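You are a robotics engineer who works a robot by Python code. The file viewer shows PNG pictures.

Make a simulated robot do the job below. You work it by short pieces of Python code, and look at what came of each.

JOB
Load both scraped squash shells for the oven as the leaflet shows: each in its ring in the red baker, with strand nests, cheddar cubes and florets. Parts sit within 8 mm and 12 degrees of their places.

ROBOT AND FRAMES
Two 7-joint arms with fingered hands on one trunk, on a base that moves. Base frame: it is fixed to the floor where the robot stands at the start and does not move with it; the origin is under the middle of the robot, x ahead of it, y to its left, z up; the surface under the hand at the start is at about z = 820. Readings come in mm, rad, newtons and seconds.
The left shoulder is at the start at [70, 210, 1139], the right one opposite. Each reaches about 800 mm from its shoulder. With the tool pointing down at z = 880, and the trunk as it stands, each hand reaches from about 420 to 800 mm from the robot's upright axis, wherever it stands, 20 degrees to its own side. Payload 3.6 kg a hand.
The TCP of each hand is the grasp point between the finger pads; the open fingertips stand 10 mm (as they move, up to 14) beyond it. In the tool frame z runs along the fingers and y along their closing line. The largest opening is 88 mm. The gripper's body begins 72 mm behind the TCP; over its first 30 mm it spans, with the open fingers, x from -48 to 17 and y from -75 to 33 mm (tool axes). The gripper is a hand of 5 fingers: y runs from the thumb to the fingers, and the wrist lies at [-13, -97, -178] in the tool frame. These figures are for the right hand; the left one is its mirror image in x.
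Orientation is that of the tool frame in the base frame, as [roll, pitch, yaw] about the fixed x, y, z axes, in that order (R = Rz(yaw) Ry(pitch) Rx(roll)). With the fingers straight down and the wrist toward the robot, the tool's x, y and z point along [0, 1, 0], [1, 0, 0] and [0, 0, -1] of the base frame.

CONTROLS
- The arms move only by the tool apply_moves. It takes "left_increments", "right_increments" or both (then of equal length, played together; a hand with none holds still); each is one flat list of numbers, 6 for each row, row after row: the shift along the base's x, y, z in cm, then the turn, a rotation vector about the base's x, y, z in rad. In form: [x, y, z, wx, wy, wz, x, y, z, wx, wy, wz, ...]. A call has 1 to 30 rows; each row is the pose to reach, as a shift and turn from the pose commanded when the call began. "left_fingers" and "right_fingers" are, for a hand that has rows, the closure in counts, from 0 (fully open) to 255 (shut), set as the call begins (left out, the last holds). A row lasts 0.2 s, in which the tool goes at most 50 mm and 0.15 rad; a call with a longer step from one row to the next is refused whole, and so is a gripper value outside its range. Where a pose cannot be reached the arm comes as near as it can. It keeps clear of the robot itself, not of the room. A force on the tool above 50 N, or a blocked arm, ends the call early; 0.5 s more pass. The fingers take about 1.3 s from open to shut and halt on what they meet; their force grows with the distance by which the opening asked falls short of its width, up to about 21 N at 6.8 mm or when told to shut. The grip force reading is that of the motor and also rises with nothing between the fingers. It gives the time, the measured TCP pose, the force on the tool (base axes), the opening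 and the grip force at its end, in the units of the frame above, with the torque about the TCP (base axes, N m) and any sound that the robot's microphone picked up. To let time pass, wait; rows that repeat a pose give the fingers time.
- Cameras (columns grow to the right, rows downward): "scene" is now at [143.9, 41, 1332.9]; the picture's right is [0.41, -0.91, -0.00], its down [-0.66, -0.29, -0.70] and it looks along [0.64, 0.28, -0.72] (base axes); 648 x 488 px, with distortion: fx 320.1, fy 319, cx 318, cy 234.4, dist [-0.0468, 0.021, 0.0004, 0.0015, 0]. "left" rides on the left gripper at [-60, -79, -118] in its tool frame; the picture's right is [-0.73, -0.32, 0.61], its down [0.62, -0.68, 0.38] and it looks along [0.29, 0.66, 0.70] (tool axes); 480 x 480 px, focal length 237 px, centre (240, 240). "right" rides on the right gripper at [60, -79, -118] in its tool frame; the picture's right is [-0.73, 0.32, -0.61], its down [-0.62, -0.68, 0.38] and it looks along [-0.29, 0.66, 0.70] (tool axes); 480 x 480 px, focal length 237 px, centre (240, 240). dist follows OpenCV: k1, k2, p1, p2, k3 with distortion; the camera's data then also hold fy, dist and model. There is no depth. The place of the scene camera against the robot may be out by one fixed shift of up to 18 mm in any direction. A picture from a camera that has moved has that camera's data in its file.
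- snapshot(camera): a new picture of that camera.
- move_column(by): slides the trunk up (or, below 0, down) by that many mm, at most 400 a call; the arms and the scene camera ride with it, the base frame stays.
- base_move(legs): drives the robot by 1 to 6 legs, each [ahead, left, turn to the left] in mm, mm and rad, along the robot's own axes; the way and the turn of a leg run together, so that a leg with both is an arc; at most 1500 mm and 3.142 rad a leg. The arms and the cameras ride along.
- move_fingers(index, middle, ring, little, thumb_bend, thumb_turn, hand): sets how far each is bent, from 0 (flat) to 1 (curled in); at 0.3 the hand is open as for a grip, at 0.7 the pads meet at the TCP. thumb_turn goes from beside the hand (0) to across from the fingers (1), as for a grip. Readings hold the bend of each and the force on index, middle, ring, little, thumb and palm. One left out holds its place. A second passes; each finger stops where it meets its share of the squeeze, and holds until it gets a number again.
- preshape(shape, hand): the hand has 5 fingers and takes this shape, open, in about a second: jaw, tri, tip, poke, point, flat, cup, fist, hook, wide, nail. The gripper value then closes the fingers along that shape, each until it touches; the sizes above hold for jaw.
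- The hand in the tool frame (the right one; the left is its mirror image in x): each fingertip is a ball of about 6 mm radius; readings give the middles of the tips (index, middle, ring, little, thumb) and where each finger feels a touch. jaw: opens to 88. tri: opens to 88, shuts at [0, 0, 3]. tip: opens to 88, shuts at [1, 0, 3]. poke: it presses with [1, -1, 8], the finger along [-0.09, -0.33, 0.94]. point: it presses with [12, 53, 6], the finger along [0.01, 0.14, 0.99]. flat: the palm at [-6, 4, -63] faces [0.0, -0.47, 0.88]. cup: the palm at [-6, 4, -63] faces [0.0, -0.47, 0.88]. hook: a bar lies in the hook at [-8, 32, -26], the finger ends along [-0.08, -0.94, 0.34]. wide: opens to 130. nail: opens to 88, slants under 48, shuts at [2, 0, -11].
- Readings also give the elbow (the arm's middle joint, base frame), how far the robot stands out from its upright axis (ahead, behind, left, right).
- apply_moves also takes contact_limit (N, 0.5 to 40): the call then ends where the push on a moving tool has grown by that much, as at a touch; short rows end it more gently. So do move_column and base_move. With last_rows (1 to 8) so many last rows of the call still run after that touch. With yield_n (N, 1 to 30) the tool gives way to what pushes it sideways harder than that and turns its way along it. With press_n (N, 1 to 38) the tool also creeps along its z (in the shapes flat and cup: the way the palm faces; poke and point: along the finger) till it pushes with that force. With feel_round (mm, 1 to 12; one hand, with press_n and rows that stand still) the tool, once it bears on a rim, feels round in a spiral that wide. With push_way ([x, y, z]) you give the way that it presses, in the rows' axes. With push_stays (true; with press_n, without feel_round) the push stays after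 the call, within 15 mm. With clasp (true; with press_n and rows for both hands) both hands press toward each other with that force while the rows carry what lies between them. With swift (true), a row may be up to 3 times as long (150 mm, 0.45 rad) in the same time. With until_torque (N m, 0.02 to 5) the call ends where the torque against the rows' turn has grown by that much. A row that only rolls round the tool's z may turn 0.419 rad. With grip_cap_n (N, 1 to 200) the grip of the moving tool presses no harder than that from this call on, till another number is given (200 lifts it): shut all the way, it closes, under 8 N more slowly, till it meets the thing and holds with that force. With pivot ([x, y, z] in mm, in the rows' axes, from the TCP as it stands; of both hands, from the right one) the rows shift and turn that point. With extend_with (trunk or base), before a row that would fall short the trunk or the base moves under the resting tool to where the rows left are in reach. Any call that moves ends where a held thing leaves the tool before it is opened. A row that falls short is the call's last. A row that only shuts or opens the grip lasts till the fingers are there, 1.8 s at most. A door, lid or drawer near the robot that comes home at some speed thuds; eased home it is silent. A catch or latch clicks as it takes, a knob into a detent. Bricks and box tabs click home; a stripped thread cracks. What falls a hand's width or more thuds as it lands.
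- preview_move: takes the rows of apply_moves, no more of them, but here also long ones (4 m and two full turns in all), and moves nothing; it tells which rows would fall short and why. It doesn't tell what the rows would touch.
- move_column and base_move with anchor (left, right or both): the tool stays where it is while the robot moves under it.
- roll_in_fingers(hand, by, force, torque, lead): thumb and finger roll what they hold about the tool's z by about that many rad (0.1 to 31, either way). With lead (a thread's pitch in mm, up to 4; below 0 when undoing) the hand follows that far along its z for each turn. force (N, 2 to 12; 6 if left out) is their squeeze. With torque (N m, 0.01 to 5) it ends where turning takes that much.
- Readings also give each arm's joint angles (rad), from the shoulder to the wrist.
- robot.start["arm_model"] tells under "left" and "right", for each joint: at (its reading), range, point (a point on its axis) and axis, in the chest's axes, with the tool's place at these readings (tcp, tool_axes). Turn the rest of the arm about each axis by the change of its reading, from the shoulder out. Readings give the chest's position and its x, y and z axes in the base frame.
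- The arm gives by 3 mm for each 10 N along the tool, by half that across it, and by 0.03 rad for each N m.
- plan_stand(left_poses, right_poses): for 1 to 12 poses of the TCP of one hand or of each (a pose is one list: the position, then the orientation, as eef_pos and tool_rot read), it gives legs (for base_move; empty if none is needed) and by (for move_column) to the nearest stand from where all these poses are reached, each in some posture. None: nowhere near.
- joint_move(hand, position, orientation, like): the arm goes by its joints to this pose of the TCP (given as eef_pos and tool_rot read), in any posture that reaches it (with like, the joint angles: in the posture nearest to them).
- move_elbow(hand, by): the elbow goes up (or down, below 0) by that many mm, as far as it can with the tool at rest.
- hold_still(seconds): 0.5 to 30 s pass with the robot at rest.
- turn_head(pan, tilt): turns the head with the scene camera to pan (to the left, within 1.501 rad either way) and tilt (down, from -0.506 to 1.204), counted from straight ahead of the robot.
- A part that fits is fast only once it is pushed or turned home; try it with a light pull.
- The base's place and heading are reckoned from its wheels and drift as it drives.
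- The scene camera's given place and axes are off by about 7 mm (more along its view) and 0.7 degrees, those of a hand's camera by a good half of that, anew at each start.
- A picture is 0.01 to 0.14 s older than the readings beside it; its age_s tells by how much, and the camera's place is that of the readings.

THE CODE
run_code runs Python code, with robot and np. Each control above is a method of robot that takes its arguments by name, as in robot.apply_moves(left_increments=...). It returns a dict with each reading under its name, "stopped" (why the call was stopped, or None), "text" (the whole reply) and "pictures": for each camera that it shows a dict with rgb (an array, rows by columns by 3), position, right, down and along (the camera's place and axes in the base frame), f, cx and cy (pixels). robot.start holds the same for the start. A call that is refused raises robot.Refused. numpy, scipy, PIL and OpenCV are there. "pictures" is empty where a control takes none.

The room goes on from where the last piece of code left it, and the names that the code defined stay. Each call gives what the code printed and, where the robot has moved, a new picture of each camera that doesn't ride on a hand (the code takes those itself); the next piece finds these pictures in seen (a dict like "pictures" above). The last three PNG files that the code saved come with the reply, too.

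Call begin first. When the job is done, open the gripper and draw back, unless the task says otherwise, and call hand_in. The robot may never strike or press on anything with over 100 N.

Request:
begin()

```text
The code runs in /workdir/runs/start0.
time_s: 0.0
left_eef_pos: [466.9, 324.0, 1103.6]
left_tool_rot: [-3.138, 0.001, 1.569]
left_ft_force: [-0.3, -0.3, 0.0]
left_torque: [0.03, -0.04, 0.01]
left_gripper_width: 87.7
left_grip_force: 0.2
left_shape: jaw
left_bend: [0.3, 0.3, 0.3, 0.3, 0.3, 0.97]
left_finger forces: [0.0, 0.1, 0.1, 0.0, 0.0, 0.1]
left_fingertips: [[-5.1, 48.7, 1.8], [8.7, 49.7, 3.2], [22.5, 50.4, 0.1], [35.7, 48.8, -16.2], [-0.2, -50.3, 0.6]]
left_joint angles: [-0.18, 1.957, 0.461, 2.08, 1.613, -1.098, 0.737]
left_elbow: [116.3, 488.8, 1260.3]
right_eef_pos: [551.9, -134.2, 1094.4]
right_tool_rot: [3.141, 0.0, 1.571]
right_ft_force: [-0.4, -0.2, 0.6]
right_torque: [0.01, 0.0, 0.02]
right_gripper_width: 87.7
right_grip_force: 0.2
right_shape: jaw
right_bend: [0.3, 0.3, 0.3, 0.3, 0.3, 0.97]
right_finger forces: [0.1, 0.0, 0.1, 0.1, 0.0, 0.0]
right_fingertips: [[5.4, 49.4, 2.8], [-9.2, 50.4, 3.3], [-23.2, 50.5, 0.2], [-35.4, 47.3, -15.6], [-0.7, -49.6, 0.7]]
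right_joint angles: [1.936, 0.737, -1.604, 1.834, 1.307, -1.412, 1.124]
right_elbow: [301.3, -394.1, 1226.8]
trunk travel left (down, up): [-675.0, 265.0]
robot x, y, heading: [-0.8, -3.0, -0.001]
stands out: [616.0, 267.0, 567.0, 458.0]
chest position: [2.9, 1.9, 1138.8]
chest axes: [[1.0, 0.0, -0.0024], [0.0, 1.0, -0.0006], [0.0024, 0.0006, 1.0]]
head pan, tilt: [0.417, 0.798]
at 0 s; pictures: scene
```

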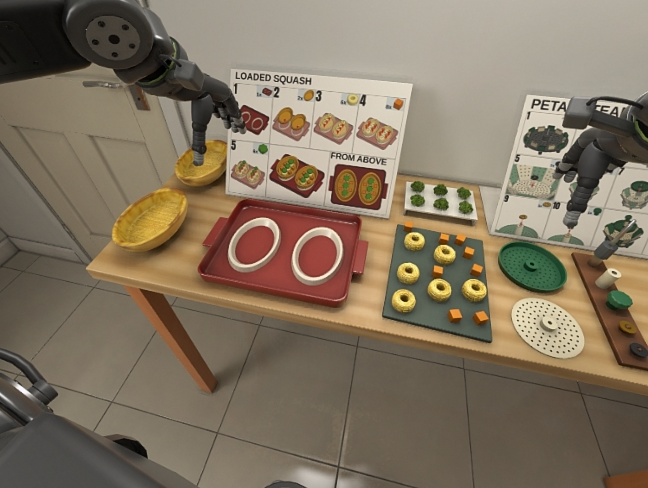

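```python
from PIL import Image
import cv2, json
print(robot.start.keys())
s=robot.start['pictures']['scene']
print({k:v for k,v in s.items() if k!='rgb'})
def save(img,name,scale=1,box=None):
    im=Image.fromarray(np.asarray(img).astype(np.uint8))
    if box: im=im.crop(box)
    if scale!=1: im=im.resize((int(im.width*scale),int(im.height*scale)),Image.LANCZOS)
    im.save(name)
save(s['rgb'],'a.png',5,(215,60,425,225))
r=robot.snapshot(camera='left'); print(r.keys())
L=r['pictures']['left']; save(L['rgb'],'l.png',2)
r=robot.snapshot(camera='right')
R_=r['pictures']['right']; save(R_['rgb'],'r.png',2)
print(json.dumps(robot.start['arm_model'],default=str))
```

```text
dict_keys(['stopped', 'text', 'time_s', 'left_eef_pos', 'left_tool_rot', 'left_ft_force', 'left_torque', 'left_gripper_width', 'left_grip_force', 'left_shape', 'left_bend', 'left_finger forces', 'left_fingertips', 'left_joint angles', 'left_elbow', 'right_eef_pos', 'right_tool_rot', 'right_ft_force', 'right_torque', 'right_gripper_width', 'right_grip_force', 'right_shape', 'right_bend', 'right_finger forces', 'right_fingertips', 'right_joint angles', 'right_elbow', 'trunk travel left (down, up)', 'robot x, y, heading', 'stands out', 'chest position', 'chest axes', 'head pan, tilt', 'pictures', 'arm_model'])
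{'position': array([ 143.9,   41. , 1332.9]), 'right': array([ 4.051e-01, -9.143e-01, -4.000e-04]), 'down': array([-0.6555, -0.2902, -0.6972]), 'along': array([ 0.6373,  0.2827, -0.7169]), 'f': 320.1, 'cx': 318.0, 'cy': 234.4, 'fy': 319.0, 'dist': array([-0.0468,  0.021 ,  0.0004,  0.0015,  0.    ]), 'model': 'radial', 'age_s': 0.051}
dict_keys(['stopped', 'text', 'taken', 'pictures'])
{"left": {"at": [-0.17925, 1.95651, 0.45989, 2.07956, 1.61199, -1.09711, 0.7367], "range": [[-1.15192, 2.96706], [-0.40143, 2.56563], [-2.56563, 2.56563], [0.03491, 2.51327], [-2.86234, 2.86234], [-1.41372, 1.41372], [-3.00197, 3.00197]], "point": [[67.2, 141.6, 0.4], [67.2, 209.6, 0.4], [73.3, 294.8, 34.6], [115.3, 488.8, 121.4], [205.2, 454.4, 137.6], [363.9, 336.1, 144.6], [397.1, 336.2, 100.8]], "axis": [[0.0, -1.0, -0.0006], [0.9844, 0.0001, -0.1759], [-0.0662, -0.9263, -0.3709], [0.2909, 0.3377, -0.8952], [-0.8013, 0.5972, -0.0351], [-0.5343, -0.7408, -0.4071], [-0.605, -0.0012, 0.7963]], "slides": [false, false, false, false, false, false, false], "tcp": [461.5, 323.7, -32.9], "tool_axes": [[-0.0009, 1.0, 0.0009], [1.0, 0.0009, 0.0039], [0.0039, 0.0009, -1.0]]}, "right": {"at": [1.93557, 0.73566, -1.60466, 1.83504, 1.30795, -1.41232, 1.12382], "range": [[-1.15192, 2.96706], [-0.40143, 2.56563], [-2.56563, 2.56563], [0.03491, 2.51327], [-2.86234, 2.86234], [-1.41372, 1.41372], [-3.00197, 3.00197]], "point": [[67.2, -143.1, 0.2], [67.2, -211.0, 0.2], [130.9, -272.8, 24.6], [298.1, -395.4, 87.8], [362.9, -325.6, 109.3], [449.1, -149.3, 135.6], [482.4, -149.3, 91.8]], "axis": [[0.0, -1.0, -0.0006], [0.3591, 0.0006, -0.9333], [0.6919, -0.6713, 0.2658], [-0.3377, 0.0244, 0.9409], [0.4353, 0.8904, 0.1331], [0.7181, -0.4326, 0.5452], [0.6049, 0.0005, -0.7963]], "slides": [false, false, false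, false, false, false, false], "tcp": [546.7, -136.6, -41.8], "tool_axes": [[-0.0001, 1.0, 0.0006], [1.0, 0.0001, 0.0038], [0.0038, 0.0006, -1.0]]}}
at 0 s; pictures: a.png, l.png, r.png
```

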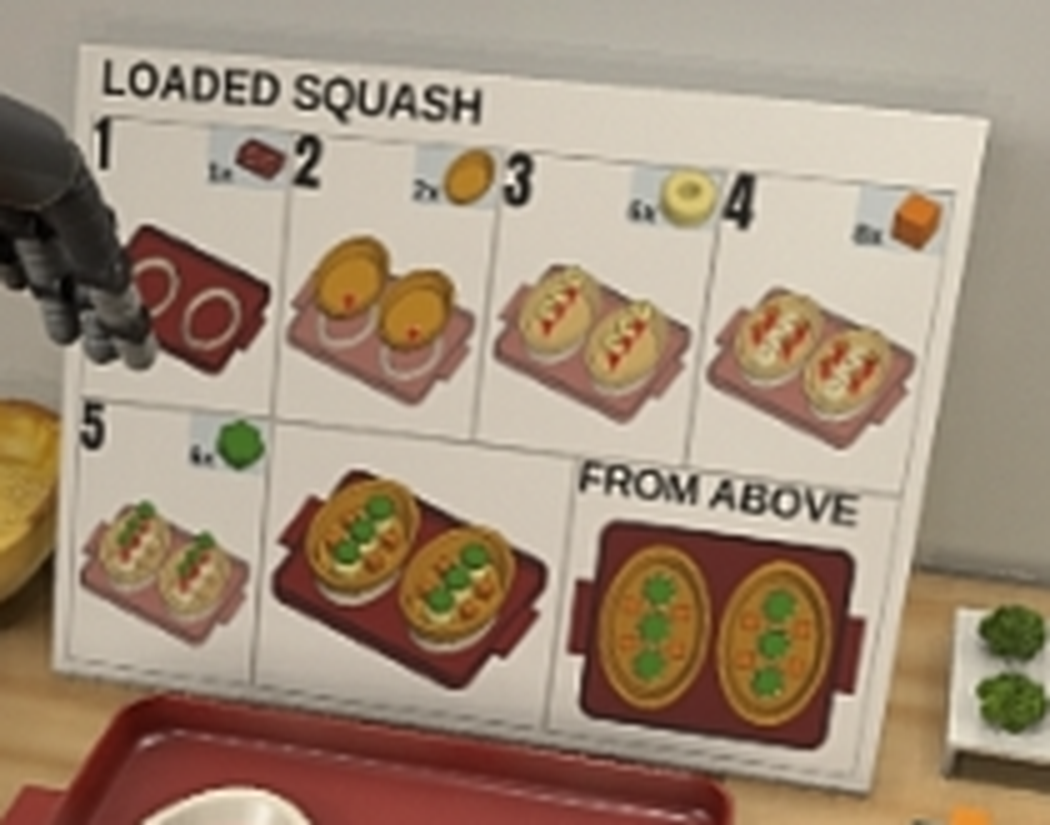

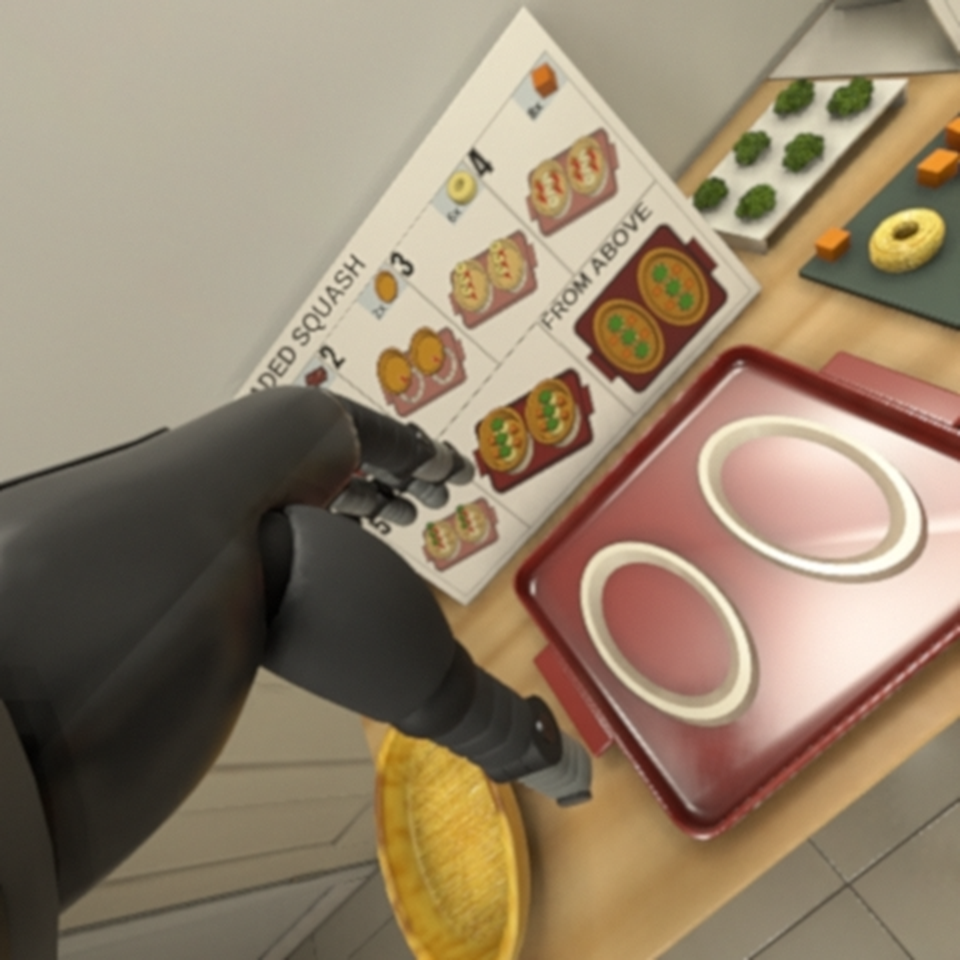

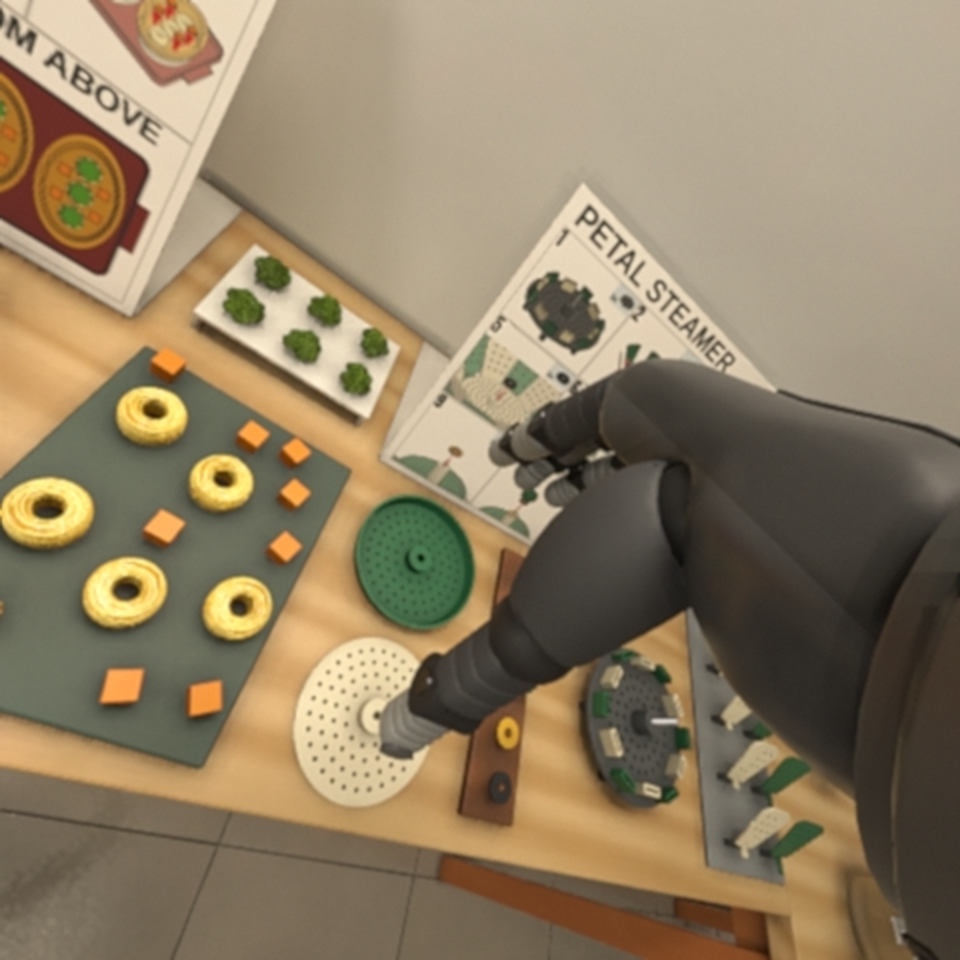

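```python
from scipy.spatial.transform import Rotation as Rot
def camK(c):
    fy=c.get('fy',c['f']); K=np.array([[c['f'],0,c['cx']],[0,fy,c['cy']],[0,0,1.]])
    d=np.array(c['dist'],float) if c.get('dist') is not None else np.zeros(5)
    return K,d
def camR(c):
    M=np.array([c['right'],c['down'],c['along']],float)
    u,_,vt=np.linalg.svd(M); return u@vt
def ray(c,uv):
    K,d=camK(c)
    p=cv2.undistortPoints(np.array(uv,float).reshape(-1,1,2),K,d).reshape(-1,2)
    v=np.c_[p,np.ones(len(p))]@camR(c)
    return v/np.linalg.norm(v,axis=1,keepdims=True)
def bp(c,uv,z):
    v=ray(c,uv); o=np.array(c['position'],float)
    t=(np.asarray(z)-o[2])/v[:,2]
    return o+v*t[:,None]
def proj(c,P):
    K,d=camK(c); P=np.array(P,float).reshape(-1,3)
    X=(P-np.array(c['position'],float))@camR(c).T
    x=X[:,0]/X[:,2]; y=X[:,1]/X[:,2]; r2=x*x+y*y
    rad=1+d[0]*r2+d[1]*r2**2+d[4]*r2**3
    xd=x*rad+2*d[2]*x*y+d[3]*(r2+2*x*x); yd=y*rad+d[2]*(r2+2*y*y)+2*d[3]*x*y
    uv=np.c_[K[0,0]*xd+K[0,2],K[1,1]*yd+K[1,2]]
    uv[X[:,2]<=1]=-1e4
    return uv
def plane_view(c,o,ex,ey,w,h,res):
    # pixel (i,j) -> o+ex*j*res+ey*i*res
    jj,ii=np.meshgrid(np.arange(w),np.arange(h))
    P=np.array(o,float)+jj.reshape(-1,1)*res*np.array(ex,float)+ii.reshape(-1,1)*res*np.array(ey,float)
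    uv=proj(c,P).astype(np.float32)
    return cv2.remap(np.asarray(c['rgb']).astype(np.uint8),uv[:,0].reshape(h,w),uv[:,1].reshape(h,w),cv2.INTER_CUBIC)
def top(c,z,x0,x1,y0,y1,res=1.0,grid=50):
    # up = +x, left=+y
    w=int((y1-y0)/res);h=int((x1-x0)/res)
    im=plane_view(c,[x1,y1,z],[0,-1,0],[-1,0,0],w,h,res).copy()
    if grid:
        ov=im.copy()
        for x in np.arange(np.ceil(x0/grid)*grid,x1,grid):
            i=int(round((x1-x)/res)); cv2.line(ov,(0,i),(w,i),(0,255,255),1)
        for y in np.arange(np.ceil(y0/grid)*grid,y1,grid):
            j=int(round((y1-y)/res)); cv2.line(ov,(j,0),(j,h),(0,255,255),1)
        im=cv2.addWeighted(im,0.75,ov,0.25,0)
        for x in np.arange(np.ceil(x0/grid)*grid,x1,grid):
            i=int(round((x1-x)/res)); cv2.putText(im,str(int(x)),(2,i-2),0,0.4,(0,0,255),1)
        for y in np.arange(np.ceil(y0/grid)*grid,y1,grid):
            j=int(round((y1-y)/res)); cv2.putText(im,str(int(y)),(j+2,12),0,0.4,(0,0,255),1)
    return im
def tri(obs):
    A=np.zeros((3,3));b=np.zeros(3)
    for c,uv in obs:
        v=ray(c,[uv])[0]; M=np.eye(3)-np.outer(v,v); A+=M; b+=M@np.array(c['position'],float)
    p=np.linalg.solve(A,b)
    return p,[np.round(proj(c,p)[0]-uv,1) for c,uv in obs]
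np.set_printoptions(precision=2,suppress=True,linewidth=150)
S0=s;L0=L;R0=R_
save(top(s,820,250,950,-400,900,1.0),'a.png')
save(top(L,820,250,950,-400,900,1.0),'b.png')
save(top(R_,820,250,950,-400,900,1.0),'c.png')
print({k:v for k,v in L.items() if k!='rgb'})
```

```text
{'position': array([ 387.7,  265.5, 1222. ]), 'right': array([-0.32, -0.73, -0.61]), 'down': array([-0.68,  0.62, -0.38]), 'along': array([ 0.66,  0.29, -0.7 ]), 'f': 236.6, 'cx': 240.0, 'cy': 240.0, 'age_s': 0.04}
at 0 s; pictures: a.png, b.png, c.png
```

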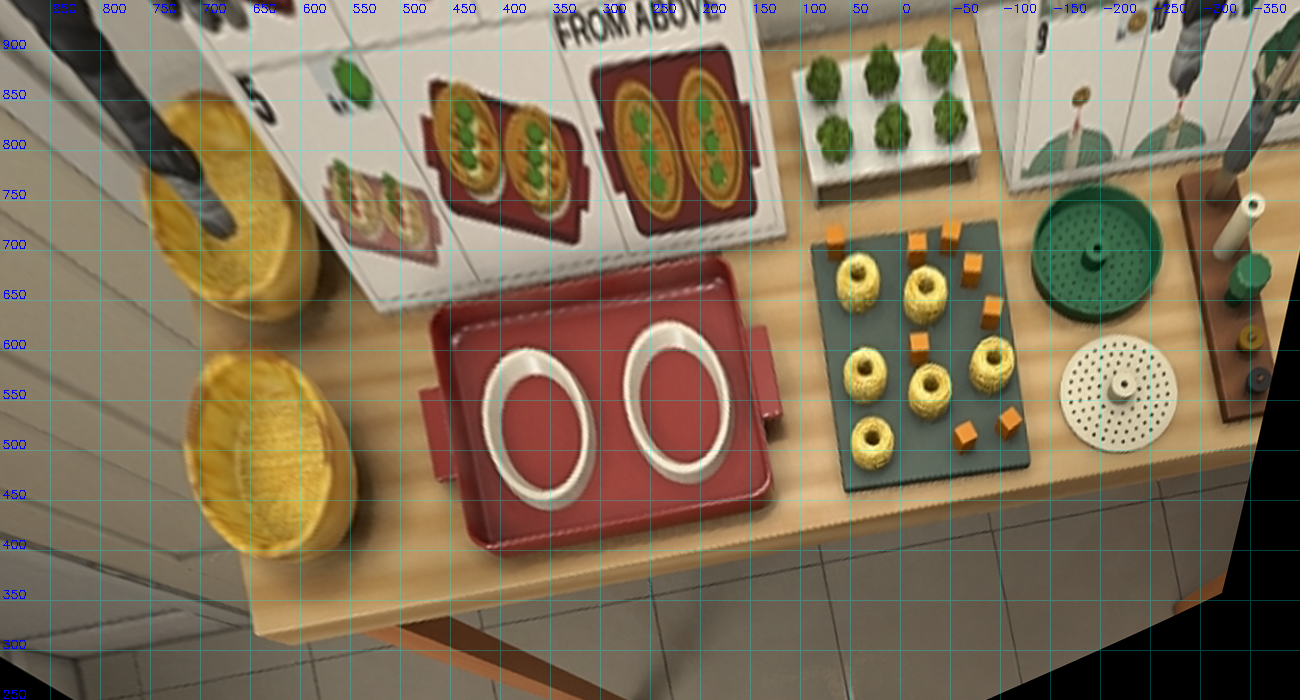

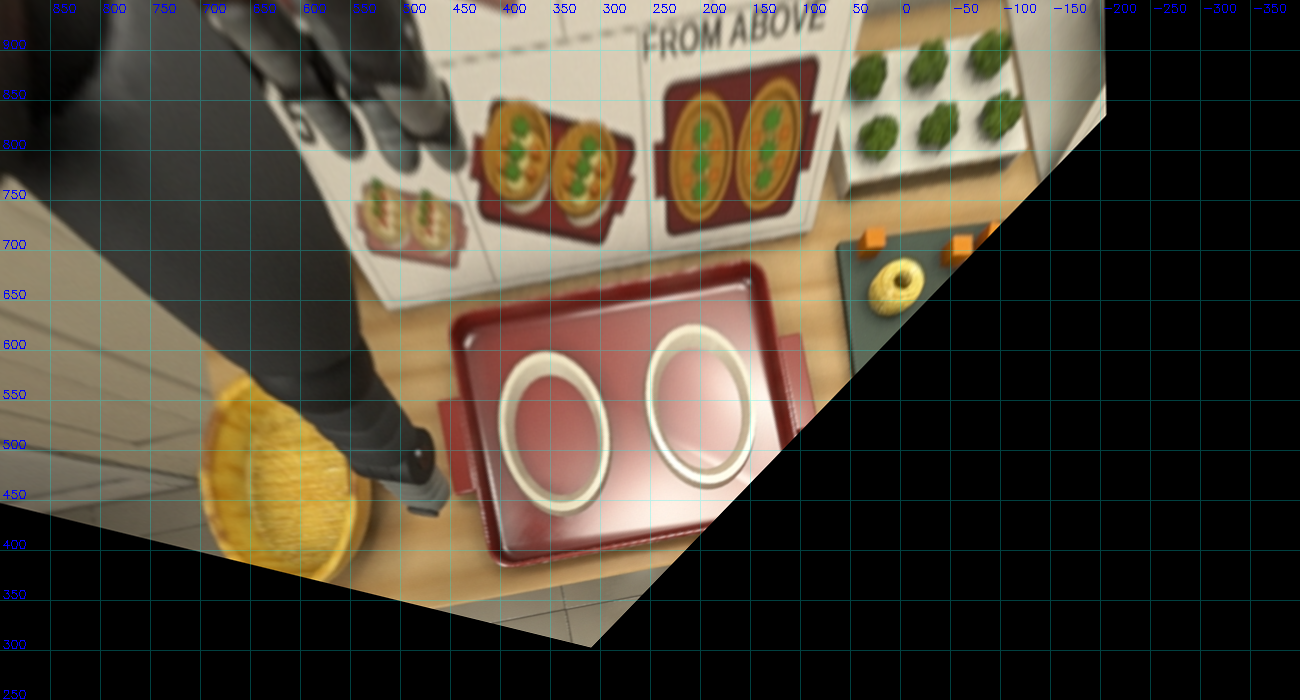

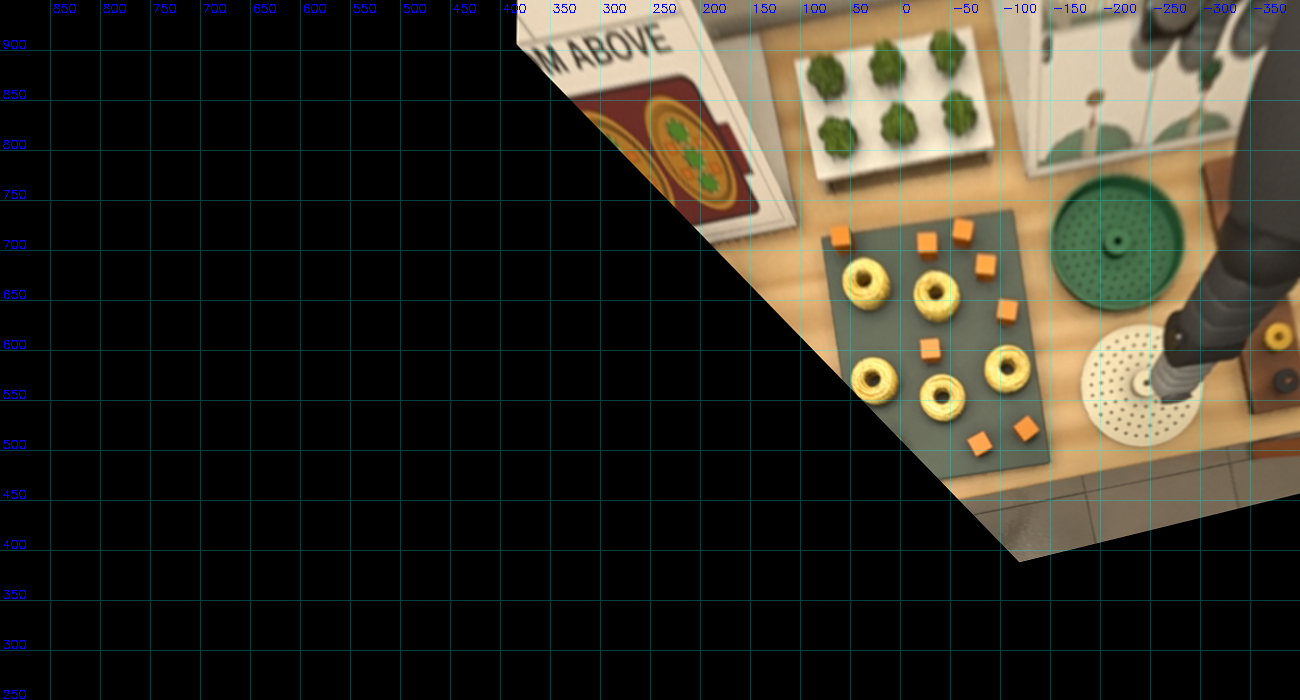

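```python
print(tri([(S0,(412.8,84)),(L0,(262,4))]))
print(tri([(S0,(389,218)),(L0,(380,145)),(R0,(66,157))]))
print(tri([(S0,(225.6,194)),(L0,(233,301.5))]))
print(L0['right'].tolist(), robot.start['left_eef_pos'], robot.start['left_tool_rot'])
```

```text
(array([ 815.11,  133.94, 1096.85]), [array([ 0.2, -2.4]), array([2.3, 2.7])])
(array([713.21, 101.74, 829.83]), [array([ 4.6, -0.8]), array([-4.1,  1.7]), array([-5.8,  1.6])])
(array([633.51, 509.6 , 826.52]), [array([ 1.8, -0.4]), array([-0.6,  2.1])])
[-0.322, -0.7265, -0.6071] [466.9, 324.0, 1103.6] [-3.138, 0.001, 1.569]
at 0 s; pictures: none, as the robot has not moved
```

```python
ST=dict(robot.start)
def upd(r):
    for k,v in r.items():
        if k not in('pictures','text'): ST[k]=v
    return r
def pose(h):
    return np.array(ST[h+'_eef_pos'],float), Rot.from_euler('xyz',ST[h+'_tool_rot']).as_matrix()
RD=np.array([[0,1,0],[1,0,0],[0,0,-1.]])
def Rz(a): return Rot.from_rotvec([0,0,np.radians(a)]).as_matrix()
def Ry(a): return Rot.from_rotvec([0,np.radians(a),0]).as_matrix()
def Rx(a): return Rot.from_rotvec([np.radians(a),0,0]).as_matrix()
def Rd(yaw=0,pitch=0,roll=0):
    # pitch>0: fingers point forward (away from wrist side)
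    return Rz(yaw)@Ry(-pitch)@Rx(roll)@RD
def rows_to(h,wps,step=35,rstep=0.11,start=None):
    p0,R0_=start if start is not None else pose(h)
    rows=[];pc,Rc=p0,R0_
    for p,R in wps:
        p=np.array(p,float) if p is not None else pc
        R=Rc if R is None else R
        rv=Rot.from_matrix(R@Rc.T).as_rotvec()
        n=int(max(1,np.ceil(np.linalg.norm(p-pc)/step),np.ceil(np.linalg.norm(rv)/rstep)))
        for i in range(1,n+1):
            pi=pc+(p-pc)*i/n; Ri=Rot.from_rotvec(rv*i/n).as_matrix()@Rc
            rows.append(np.r_[(pi-p0)/10,Rot.from_matrix(Ri@R0_.T).as_rotvec()])
        pc,Rc=p,R
    return np.array(rows)
def brief(h,r=None):
    p,R=pose(h)
    yaw=np.degrees(np.arctan2(R[1,1],R[0,1]))
    print(h,'pos',p,'yaw %.1f'%yaw,'z',R[:,2],'F',ST[h+'_ft_force'],'w',ST[h+'_gripper_width'],'gf',ST[h+'_grip_force'],'stopped',ST.get('stopped'))
def preview(h,wps,**k):
    rows=rows_to(h,wps,step=k.get('step',100),rstep=k.get('rstep',0.3))
    r=robot.preview_move(**{h+'_increments':rows.ravel().tolist()})
    print(r['text']); return r
def move(h,wps,step=35,rstep=0.11,fingers=None,hold=0,verbose=True,**kw):
    rows=rows_to(h,wps,step,rstep)
    if hold: rows=np.vstack([rows]+[rows[-1:]]*hold)
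    if len(rows)>30: raise Exception('too many rows %d'%len(rows))
    a={h+'_increments':[float(x) for x in rows.ravel()]}
    if fingers is not None: a[h+'_fingers']=fingers
    r=upd(robot.apply_moves(**a,**kw))
    if verbose: brief(h)
    return r
def go(h,p,R=None,**kw): return move(h,[(p,R)],**kw)
PICS=[]
def snap(cam):
    r=robot.snapshot(camera=cam); c=dict(r['pictures'][cam]); c['cam']=cam
    if cam!='scene': c['tcp']=pose(cam)
    c['base']=ST['robot x, y, heading']
    PICS.append(c); c['id']=len(PICS)-1
    return c
preview('right',[([600,0,1040],Rd(11)),([625,80,930],Rd(11))])
```

```text
every row is in reach
right fingertips at the last pose, as now bent (base frame): [[671.0, 93.0, 929.0], [675.0, 79.0, 928.0], [677.0, 65.0, 931.0], [678.0, 52.0, 947.0], [575.0, 69.0, 930.0]]
at 0 s; pictures: scene
```

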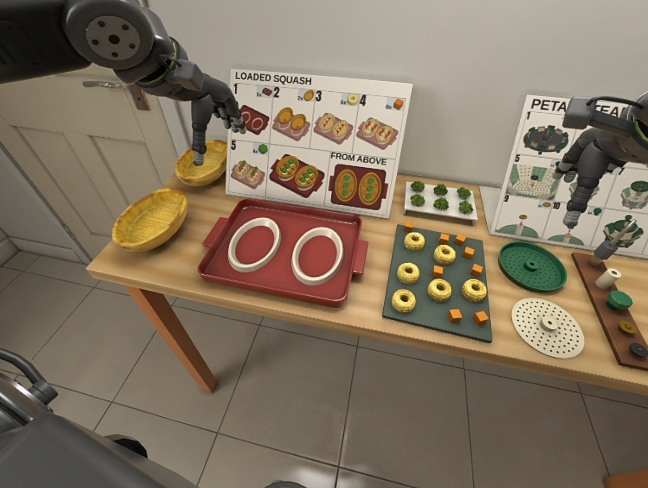

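```python
go('right',[590,0,1040],Rd(11))
c1=snap('right')
go('right',[615,80,950],Rd(25))
c2=snap('right')
save(c1['rgb'],'a.png',2);save(c2['rgb'],'b.png',2)
```

```text
right pos [ 590.4   -1.4 1040.6] yaw 11.2 z [ 0. -0. -1.] F [0.2, -0.6, 0.4] w 87.7 gf 0.0 stopped None
right pos [614.4  80.5 949.3] yaw 24.6 z [-0.01  0.   -1.  ] F [1.0, 0.3, 0.9] w 87.7 gf 0.0 stopped None
at 4 s; pictures: scene, a.png, b.png
```

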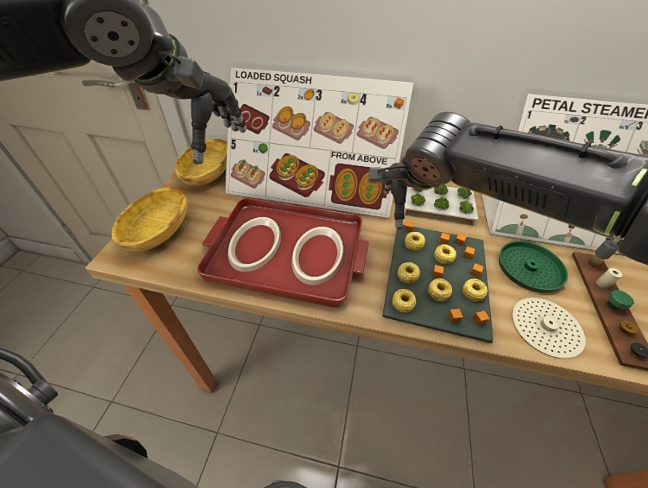

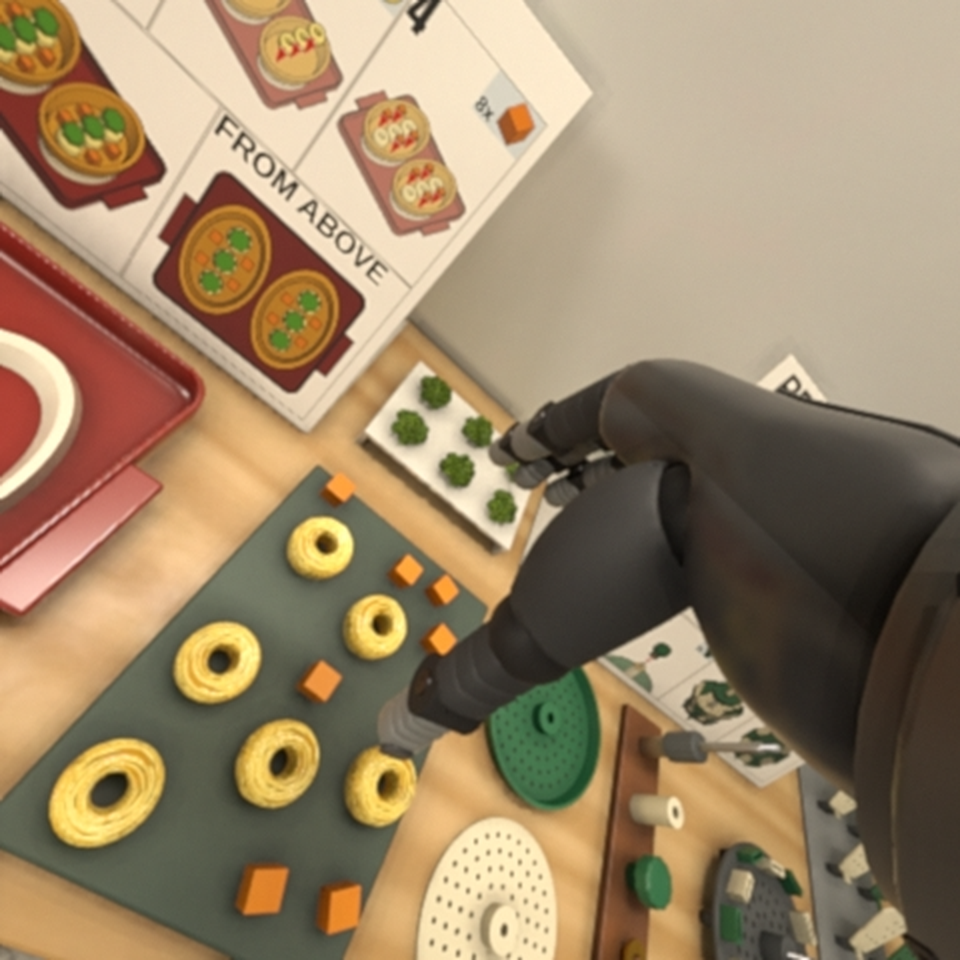

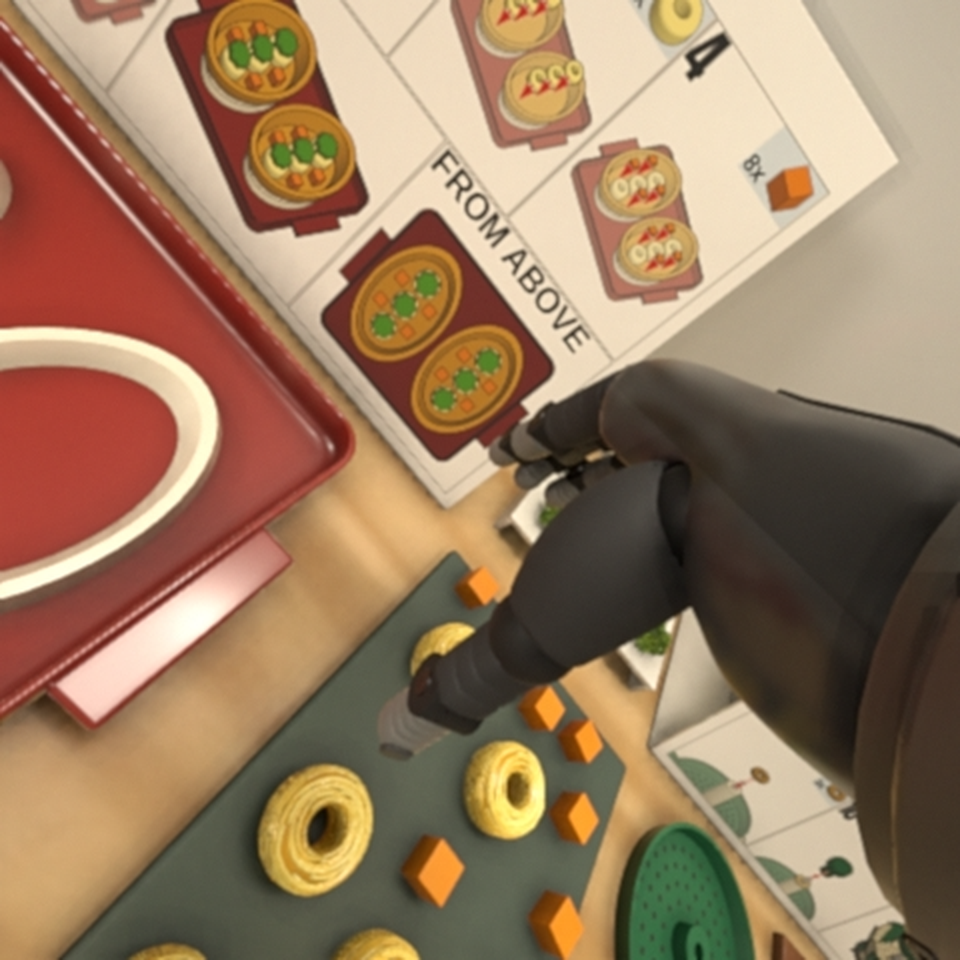

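```python
go('right',[635,110,915],Rd(5))
c3=snap('right')
save(c3['rgb'],'a.png',2)
BR=tri([(c1,(153,215.5)),(c2,(223,253)),(R0,(66,157))]);TR=tri([(c1,(296.5,47)),(c2,(449,80))]);print(BR,TR)
```

```text
right pos [634.5 108.8 915.4] yaw 5.0 z [ 0.  0. -1.] F [0.7, 0.0, 0.3] w 87.7 gf 0.1 stopped None
(array([723.17, 100.35, 826.08]), [array([-0.1, -1. ]), array([0.4, 0.4]), array([-0.1,  0.8])]) (array([ 869.12,  128.05, 1088.23]), [array([-0.2, -1.9]), array([-0.3,  2.2])])
at 5 s; pictures: scene, a.png
```

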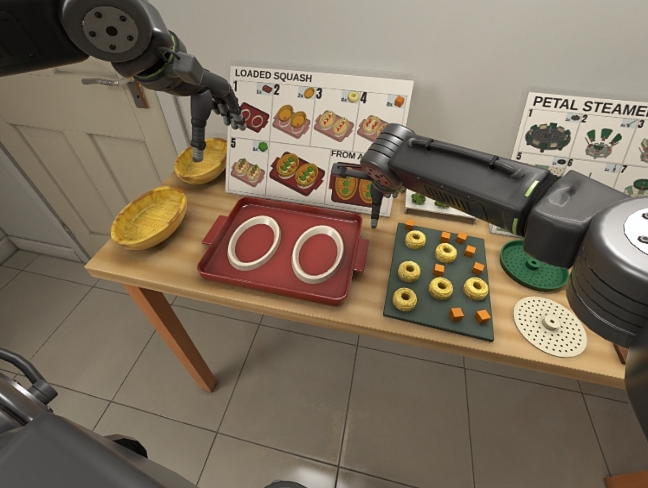

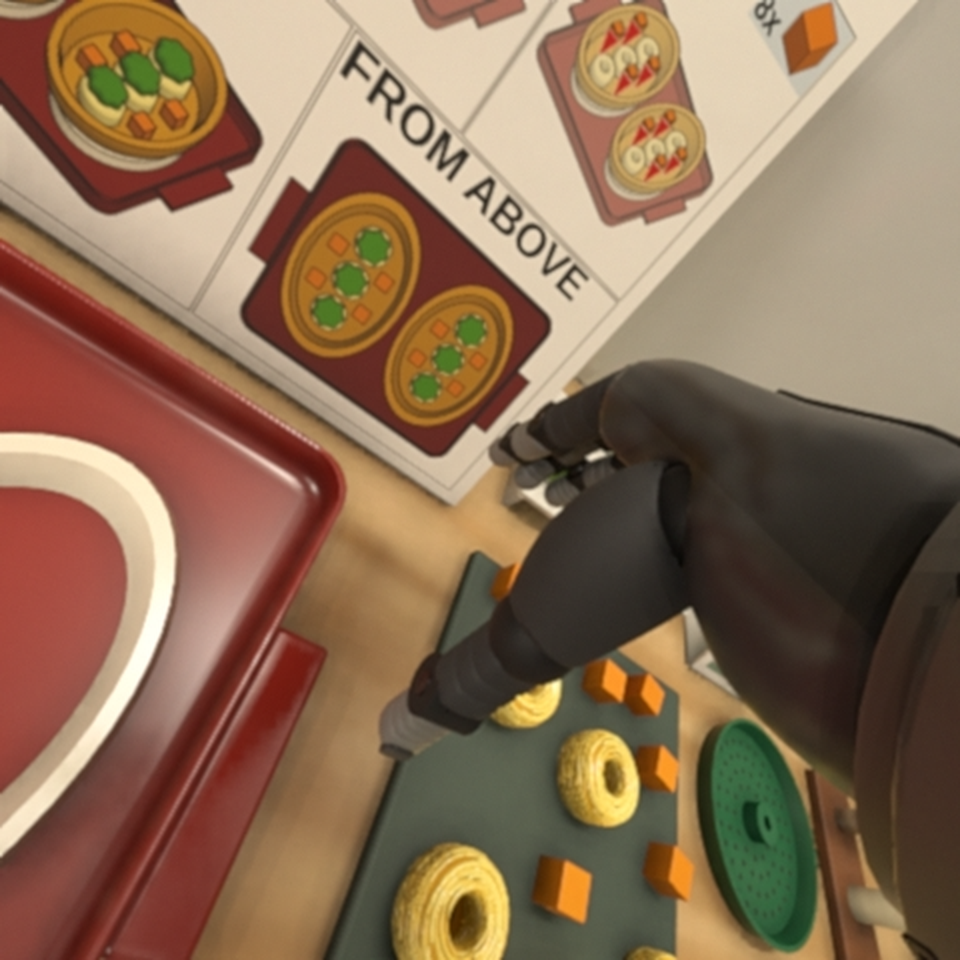

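```python
h2=lambda p:(p[0]/2-0.25,p[1]/2-0.25)
A=tri([(c3,h2((618,299))),(c2,h2((612,359))),(c1,h2((411,287)))])
B=tri([(c3,h2((357,33))),(c2,h2((447,142))),(c1,h2((222,108)))])
C=tri([(c3,h2((192,310))),(c2,h2((289,303))),(c1,h2((121,273)))])
D=tri([(c3,h2((453,503))),(c2,h2((446,506))),(c1,h2((306,431)))])
for x in (A,B,C,D): print(x)
P=np.array([A[0],B[0],C[0],D[0]]);m=P.mean(0);n=np.linalg.svd(P-m)[2][2]; n*=-np.sign(n[0]); print(n)
ex=np.cross([0,0,1],n);ex/=np.linalg.norm(ex); ey=np.cross(ex,n); print(ex,ey)
o=B[0]-ex*15-ey*10
save(plane_view(c3,o,ex,ey,1200,1000,0.16),'a.png')
save(plane_view(c2,o,ex,ey,1200,1000,0.16),'b.png')
save(plane_view(c3,o-ey*130-ex*130,ex,ey,1400,1200,0.23),'c.png')
```

```text
(array([788.28, 122.52, 947.05]), [array([-0.8,  1.2]), array([0.7, 0.9]), array([-0.3, -1.4])])
(array([752.47, 265.12, 948.87]), [array([-0.4, -0.1]), array([0.8, 1.3]), array([-0.9, -1. ])])
(array([692.43, 255.23, 836.72]), [array([-0.7,  0.3]), array([1.1, 1.2]), array([-0.9, -1.1])])
(array([723.47, 100.56, 825.88]), [array([-0.9,  0.9]), array([0.6, 0.5]), array([ 0.2, -0.9])])
[-0.85 -0.21  0.48]
[ 0.24 -0.97  0.  ] [-0.47 -0.12 -0.88]
at 5 s; pictures: a.png, b.png, c.png
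```

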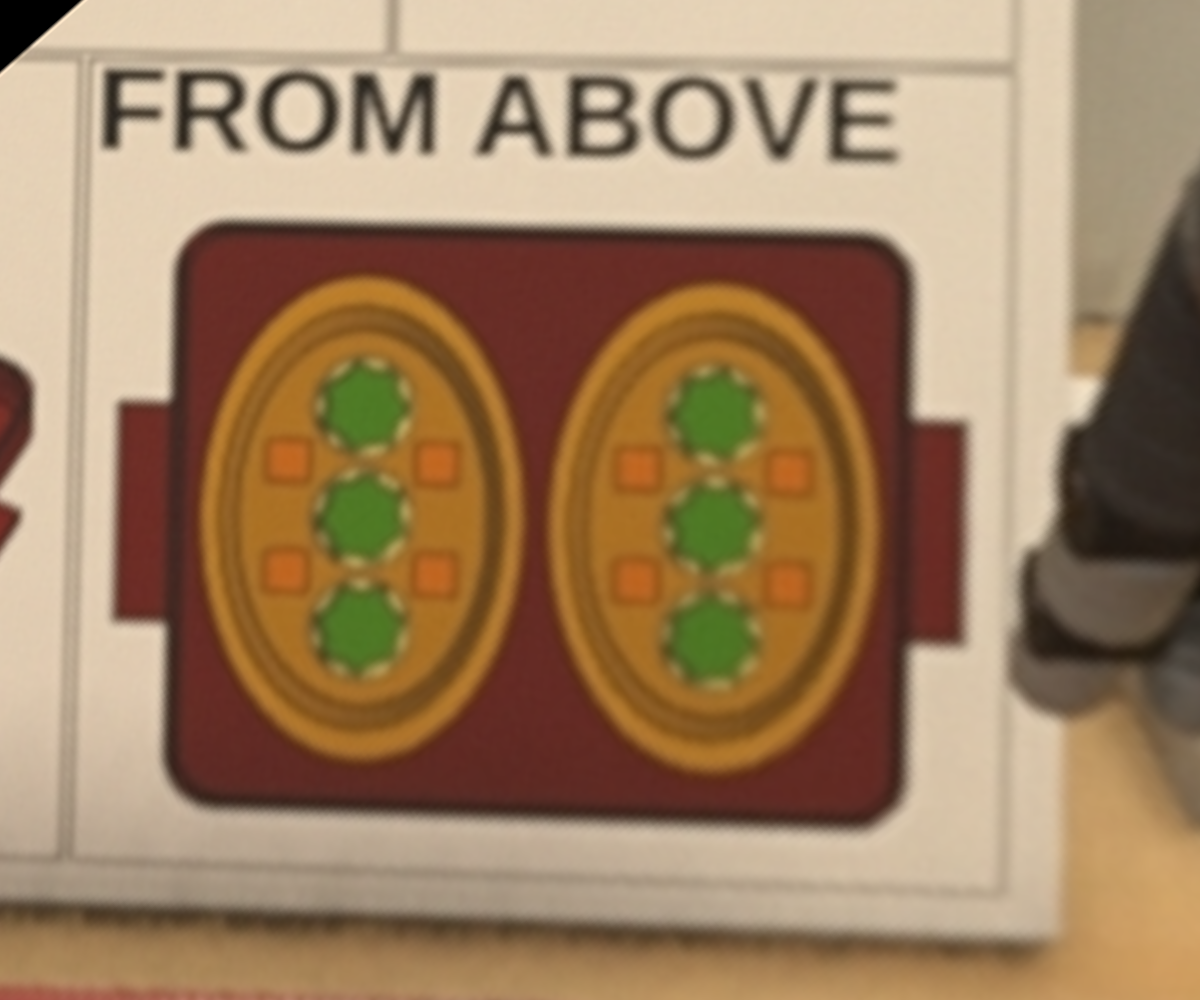

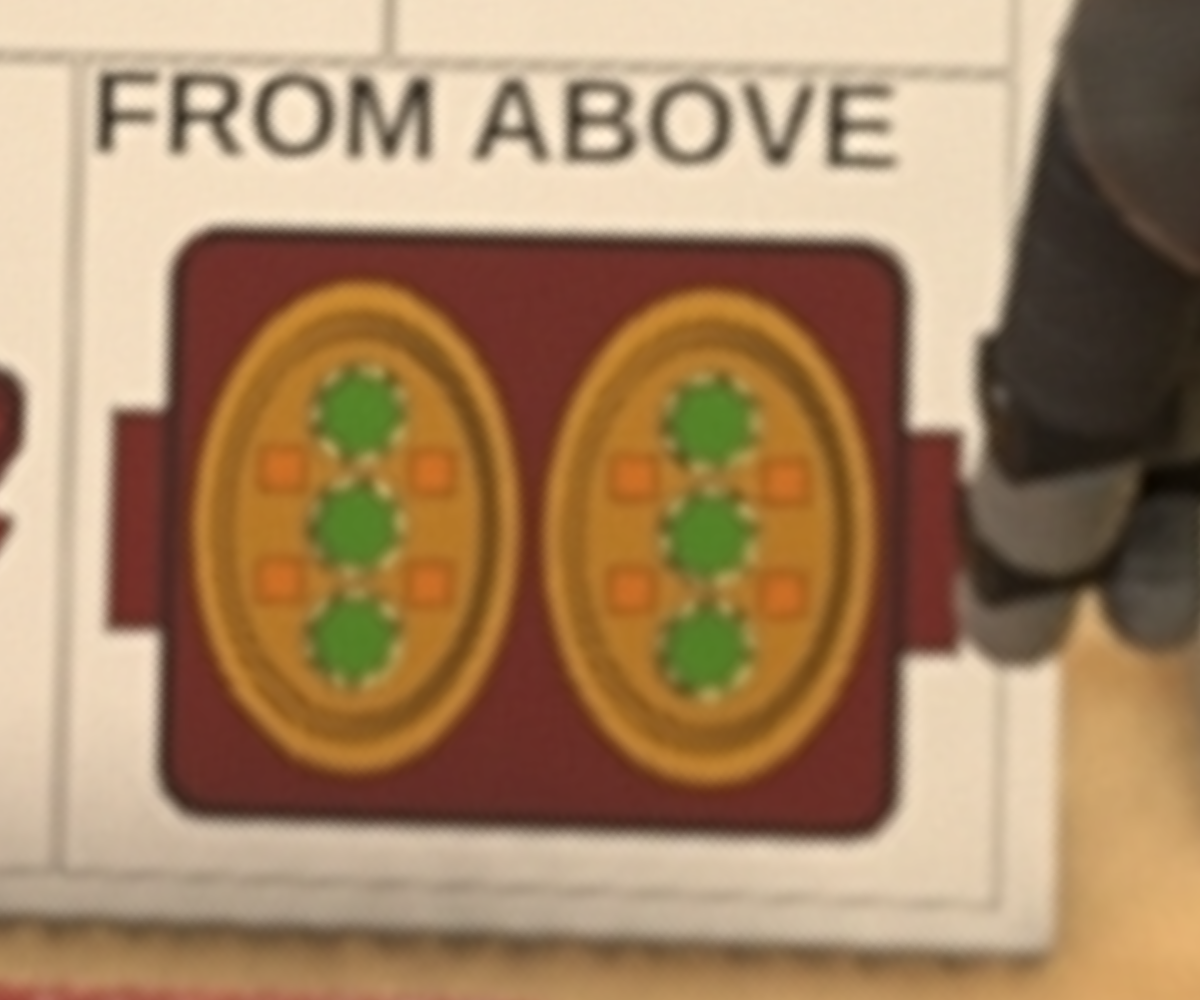

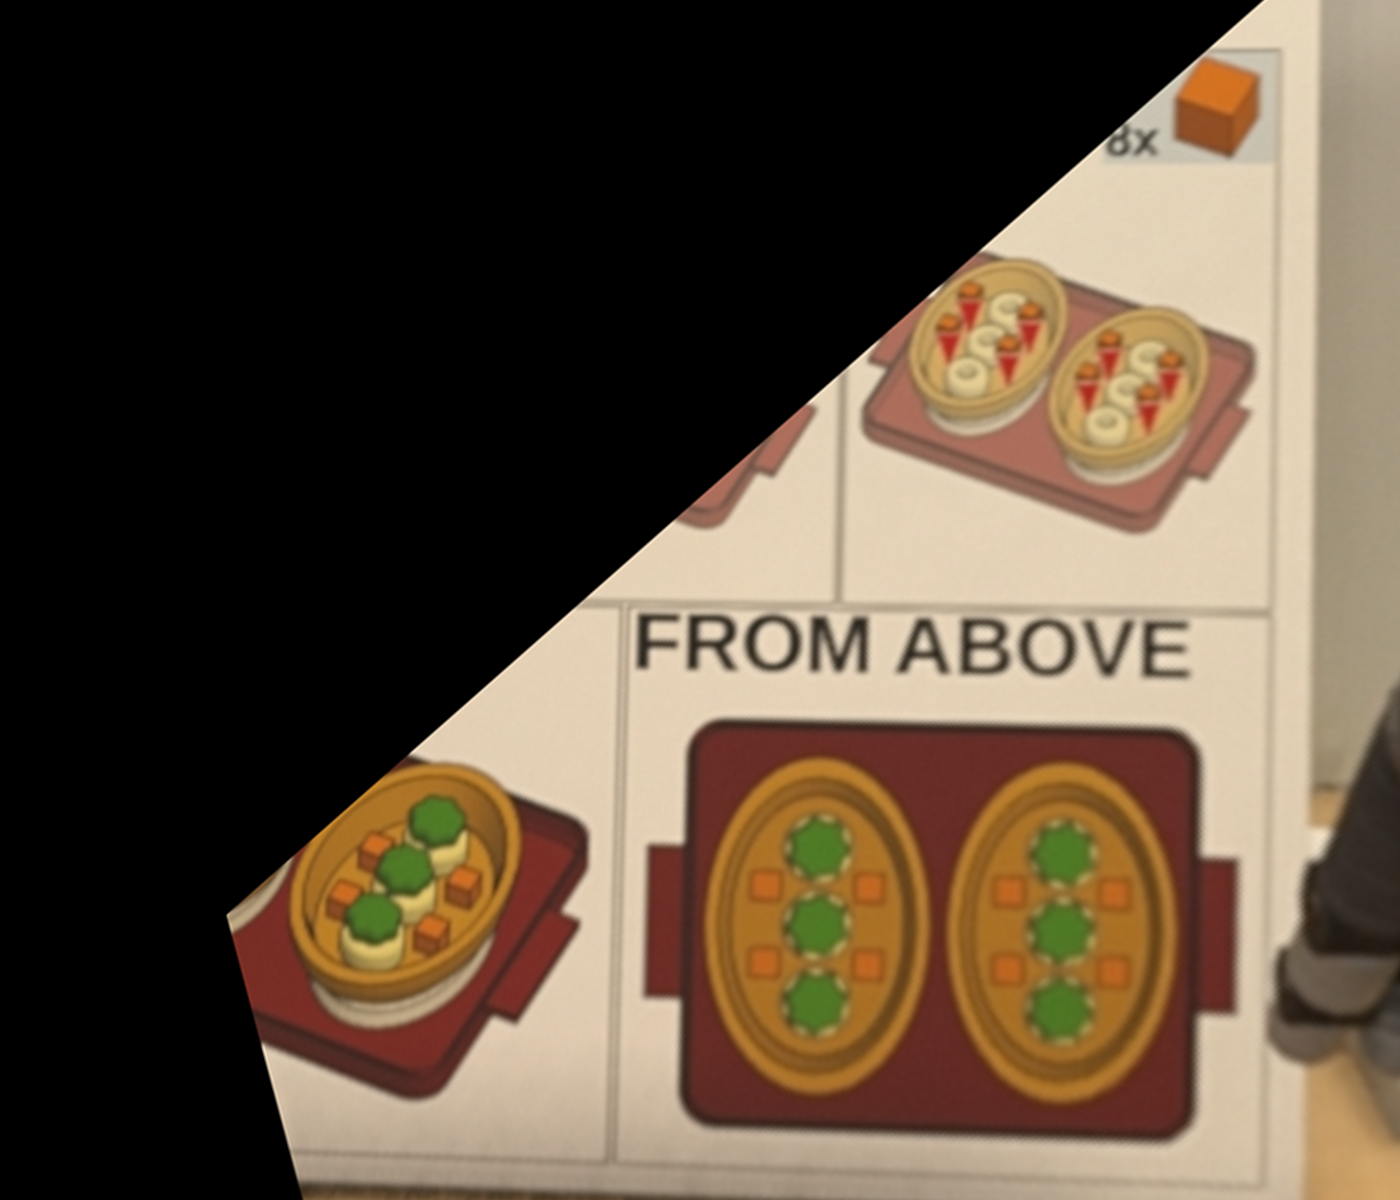

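```python
move('right',[([610,60,1000],Rd(5)),([540,-120,1080],Rd(0))])
upd(robot.turn_head(pan=1.2,tilt=0.9)); a=snap('scene')
upd(robot.turn_head(pan=0.0,tilt=1.2)); b=snap('scene')
upd(robot.turn_head(pan=-1.0,tilt=0.9)); c=snap('scene')
save(a['rgb'],'a.png',1.5);save(b['rgb'],'b.png',1.5);save(c['rgb'],'c.png',1.5)
upd(robot.turn_head(pan=0.4,tilt=0.85))
```

```text
right pos [ 540.9 -117.7 1079.4] yaw 0.2 z [-0. -0. -1.] F [-0.3, -0.9, 0.3] w 87.7 gf 0.1 stopped None
at 15 s; pictures: scene, a.png, b.png, c.png
```

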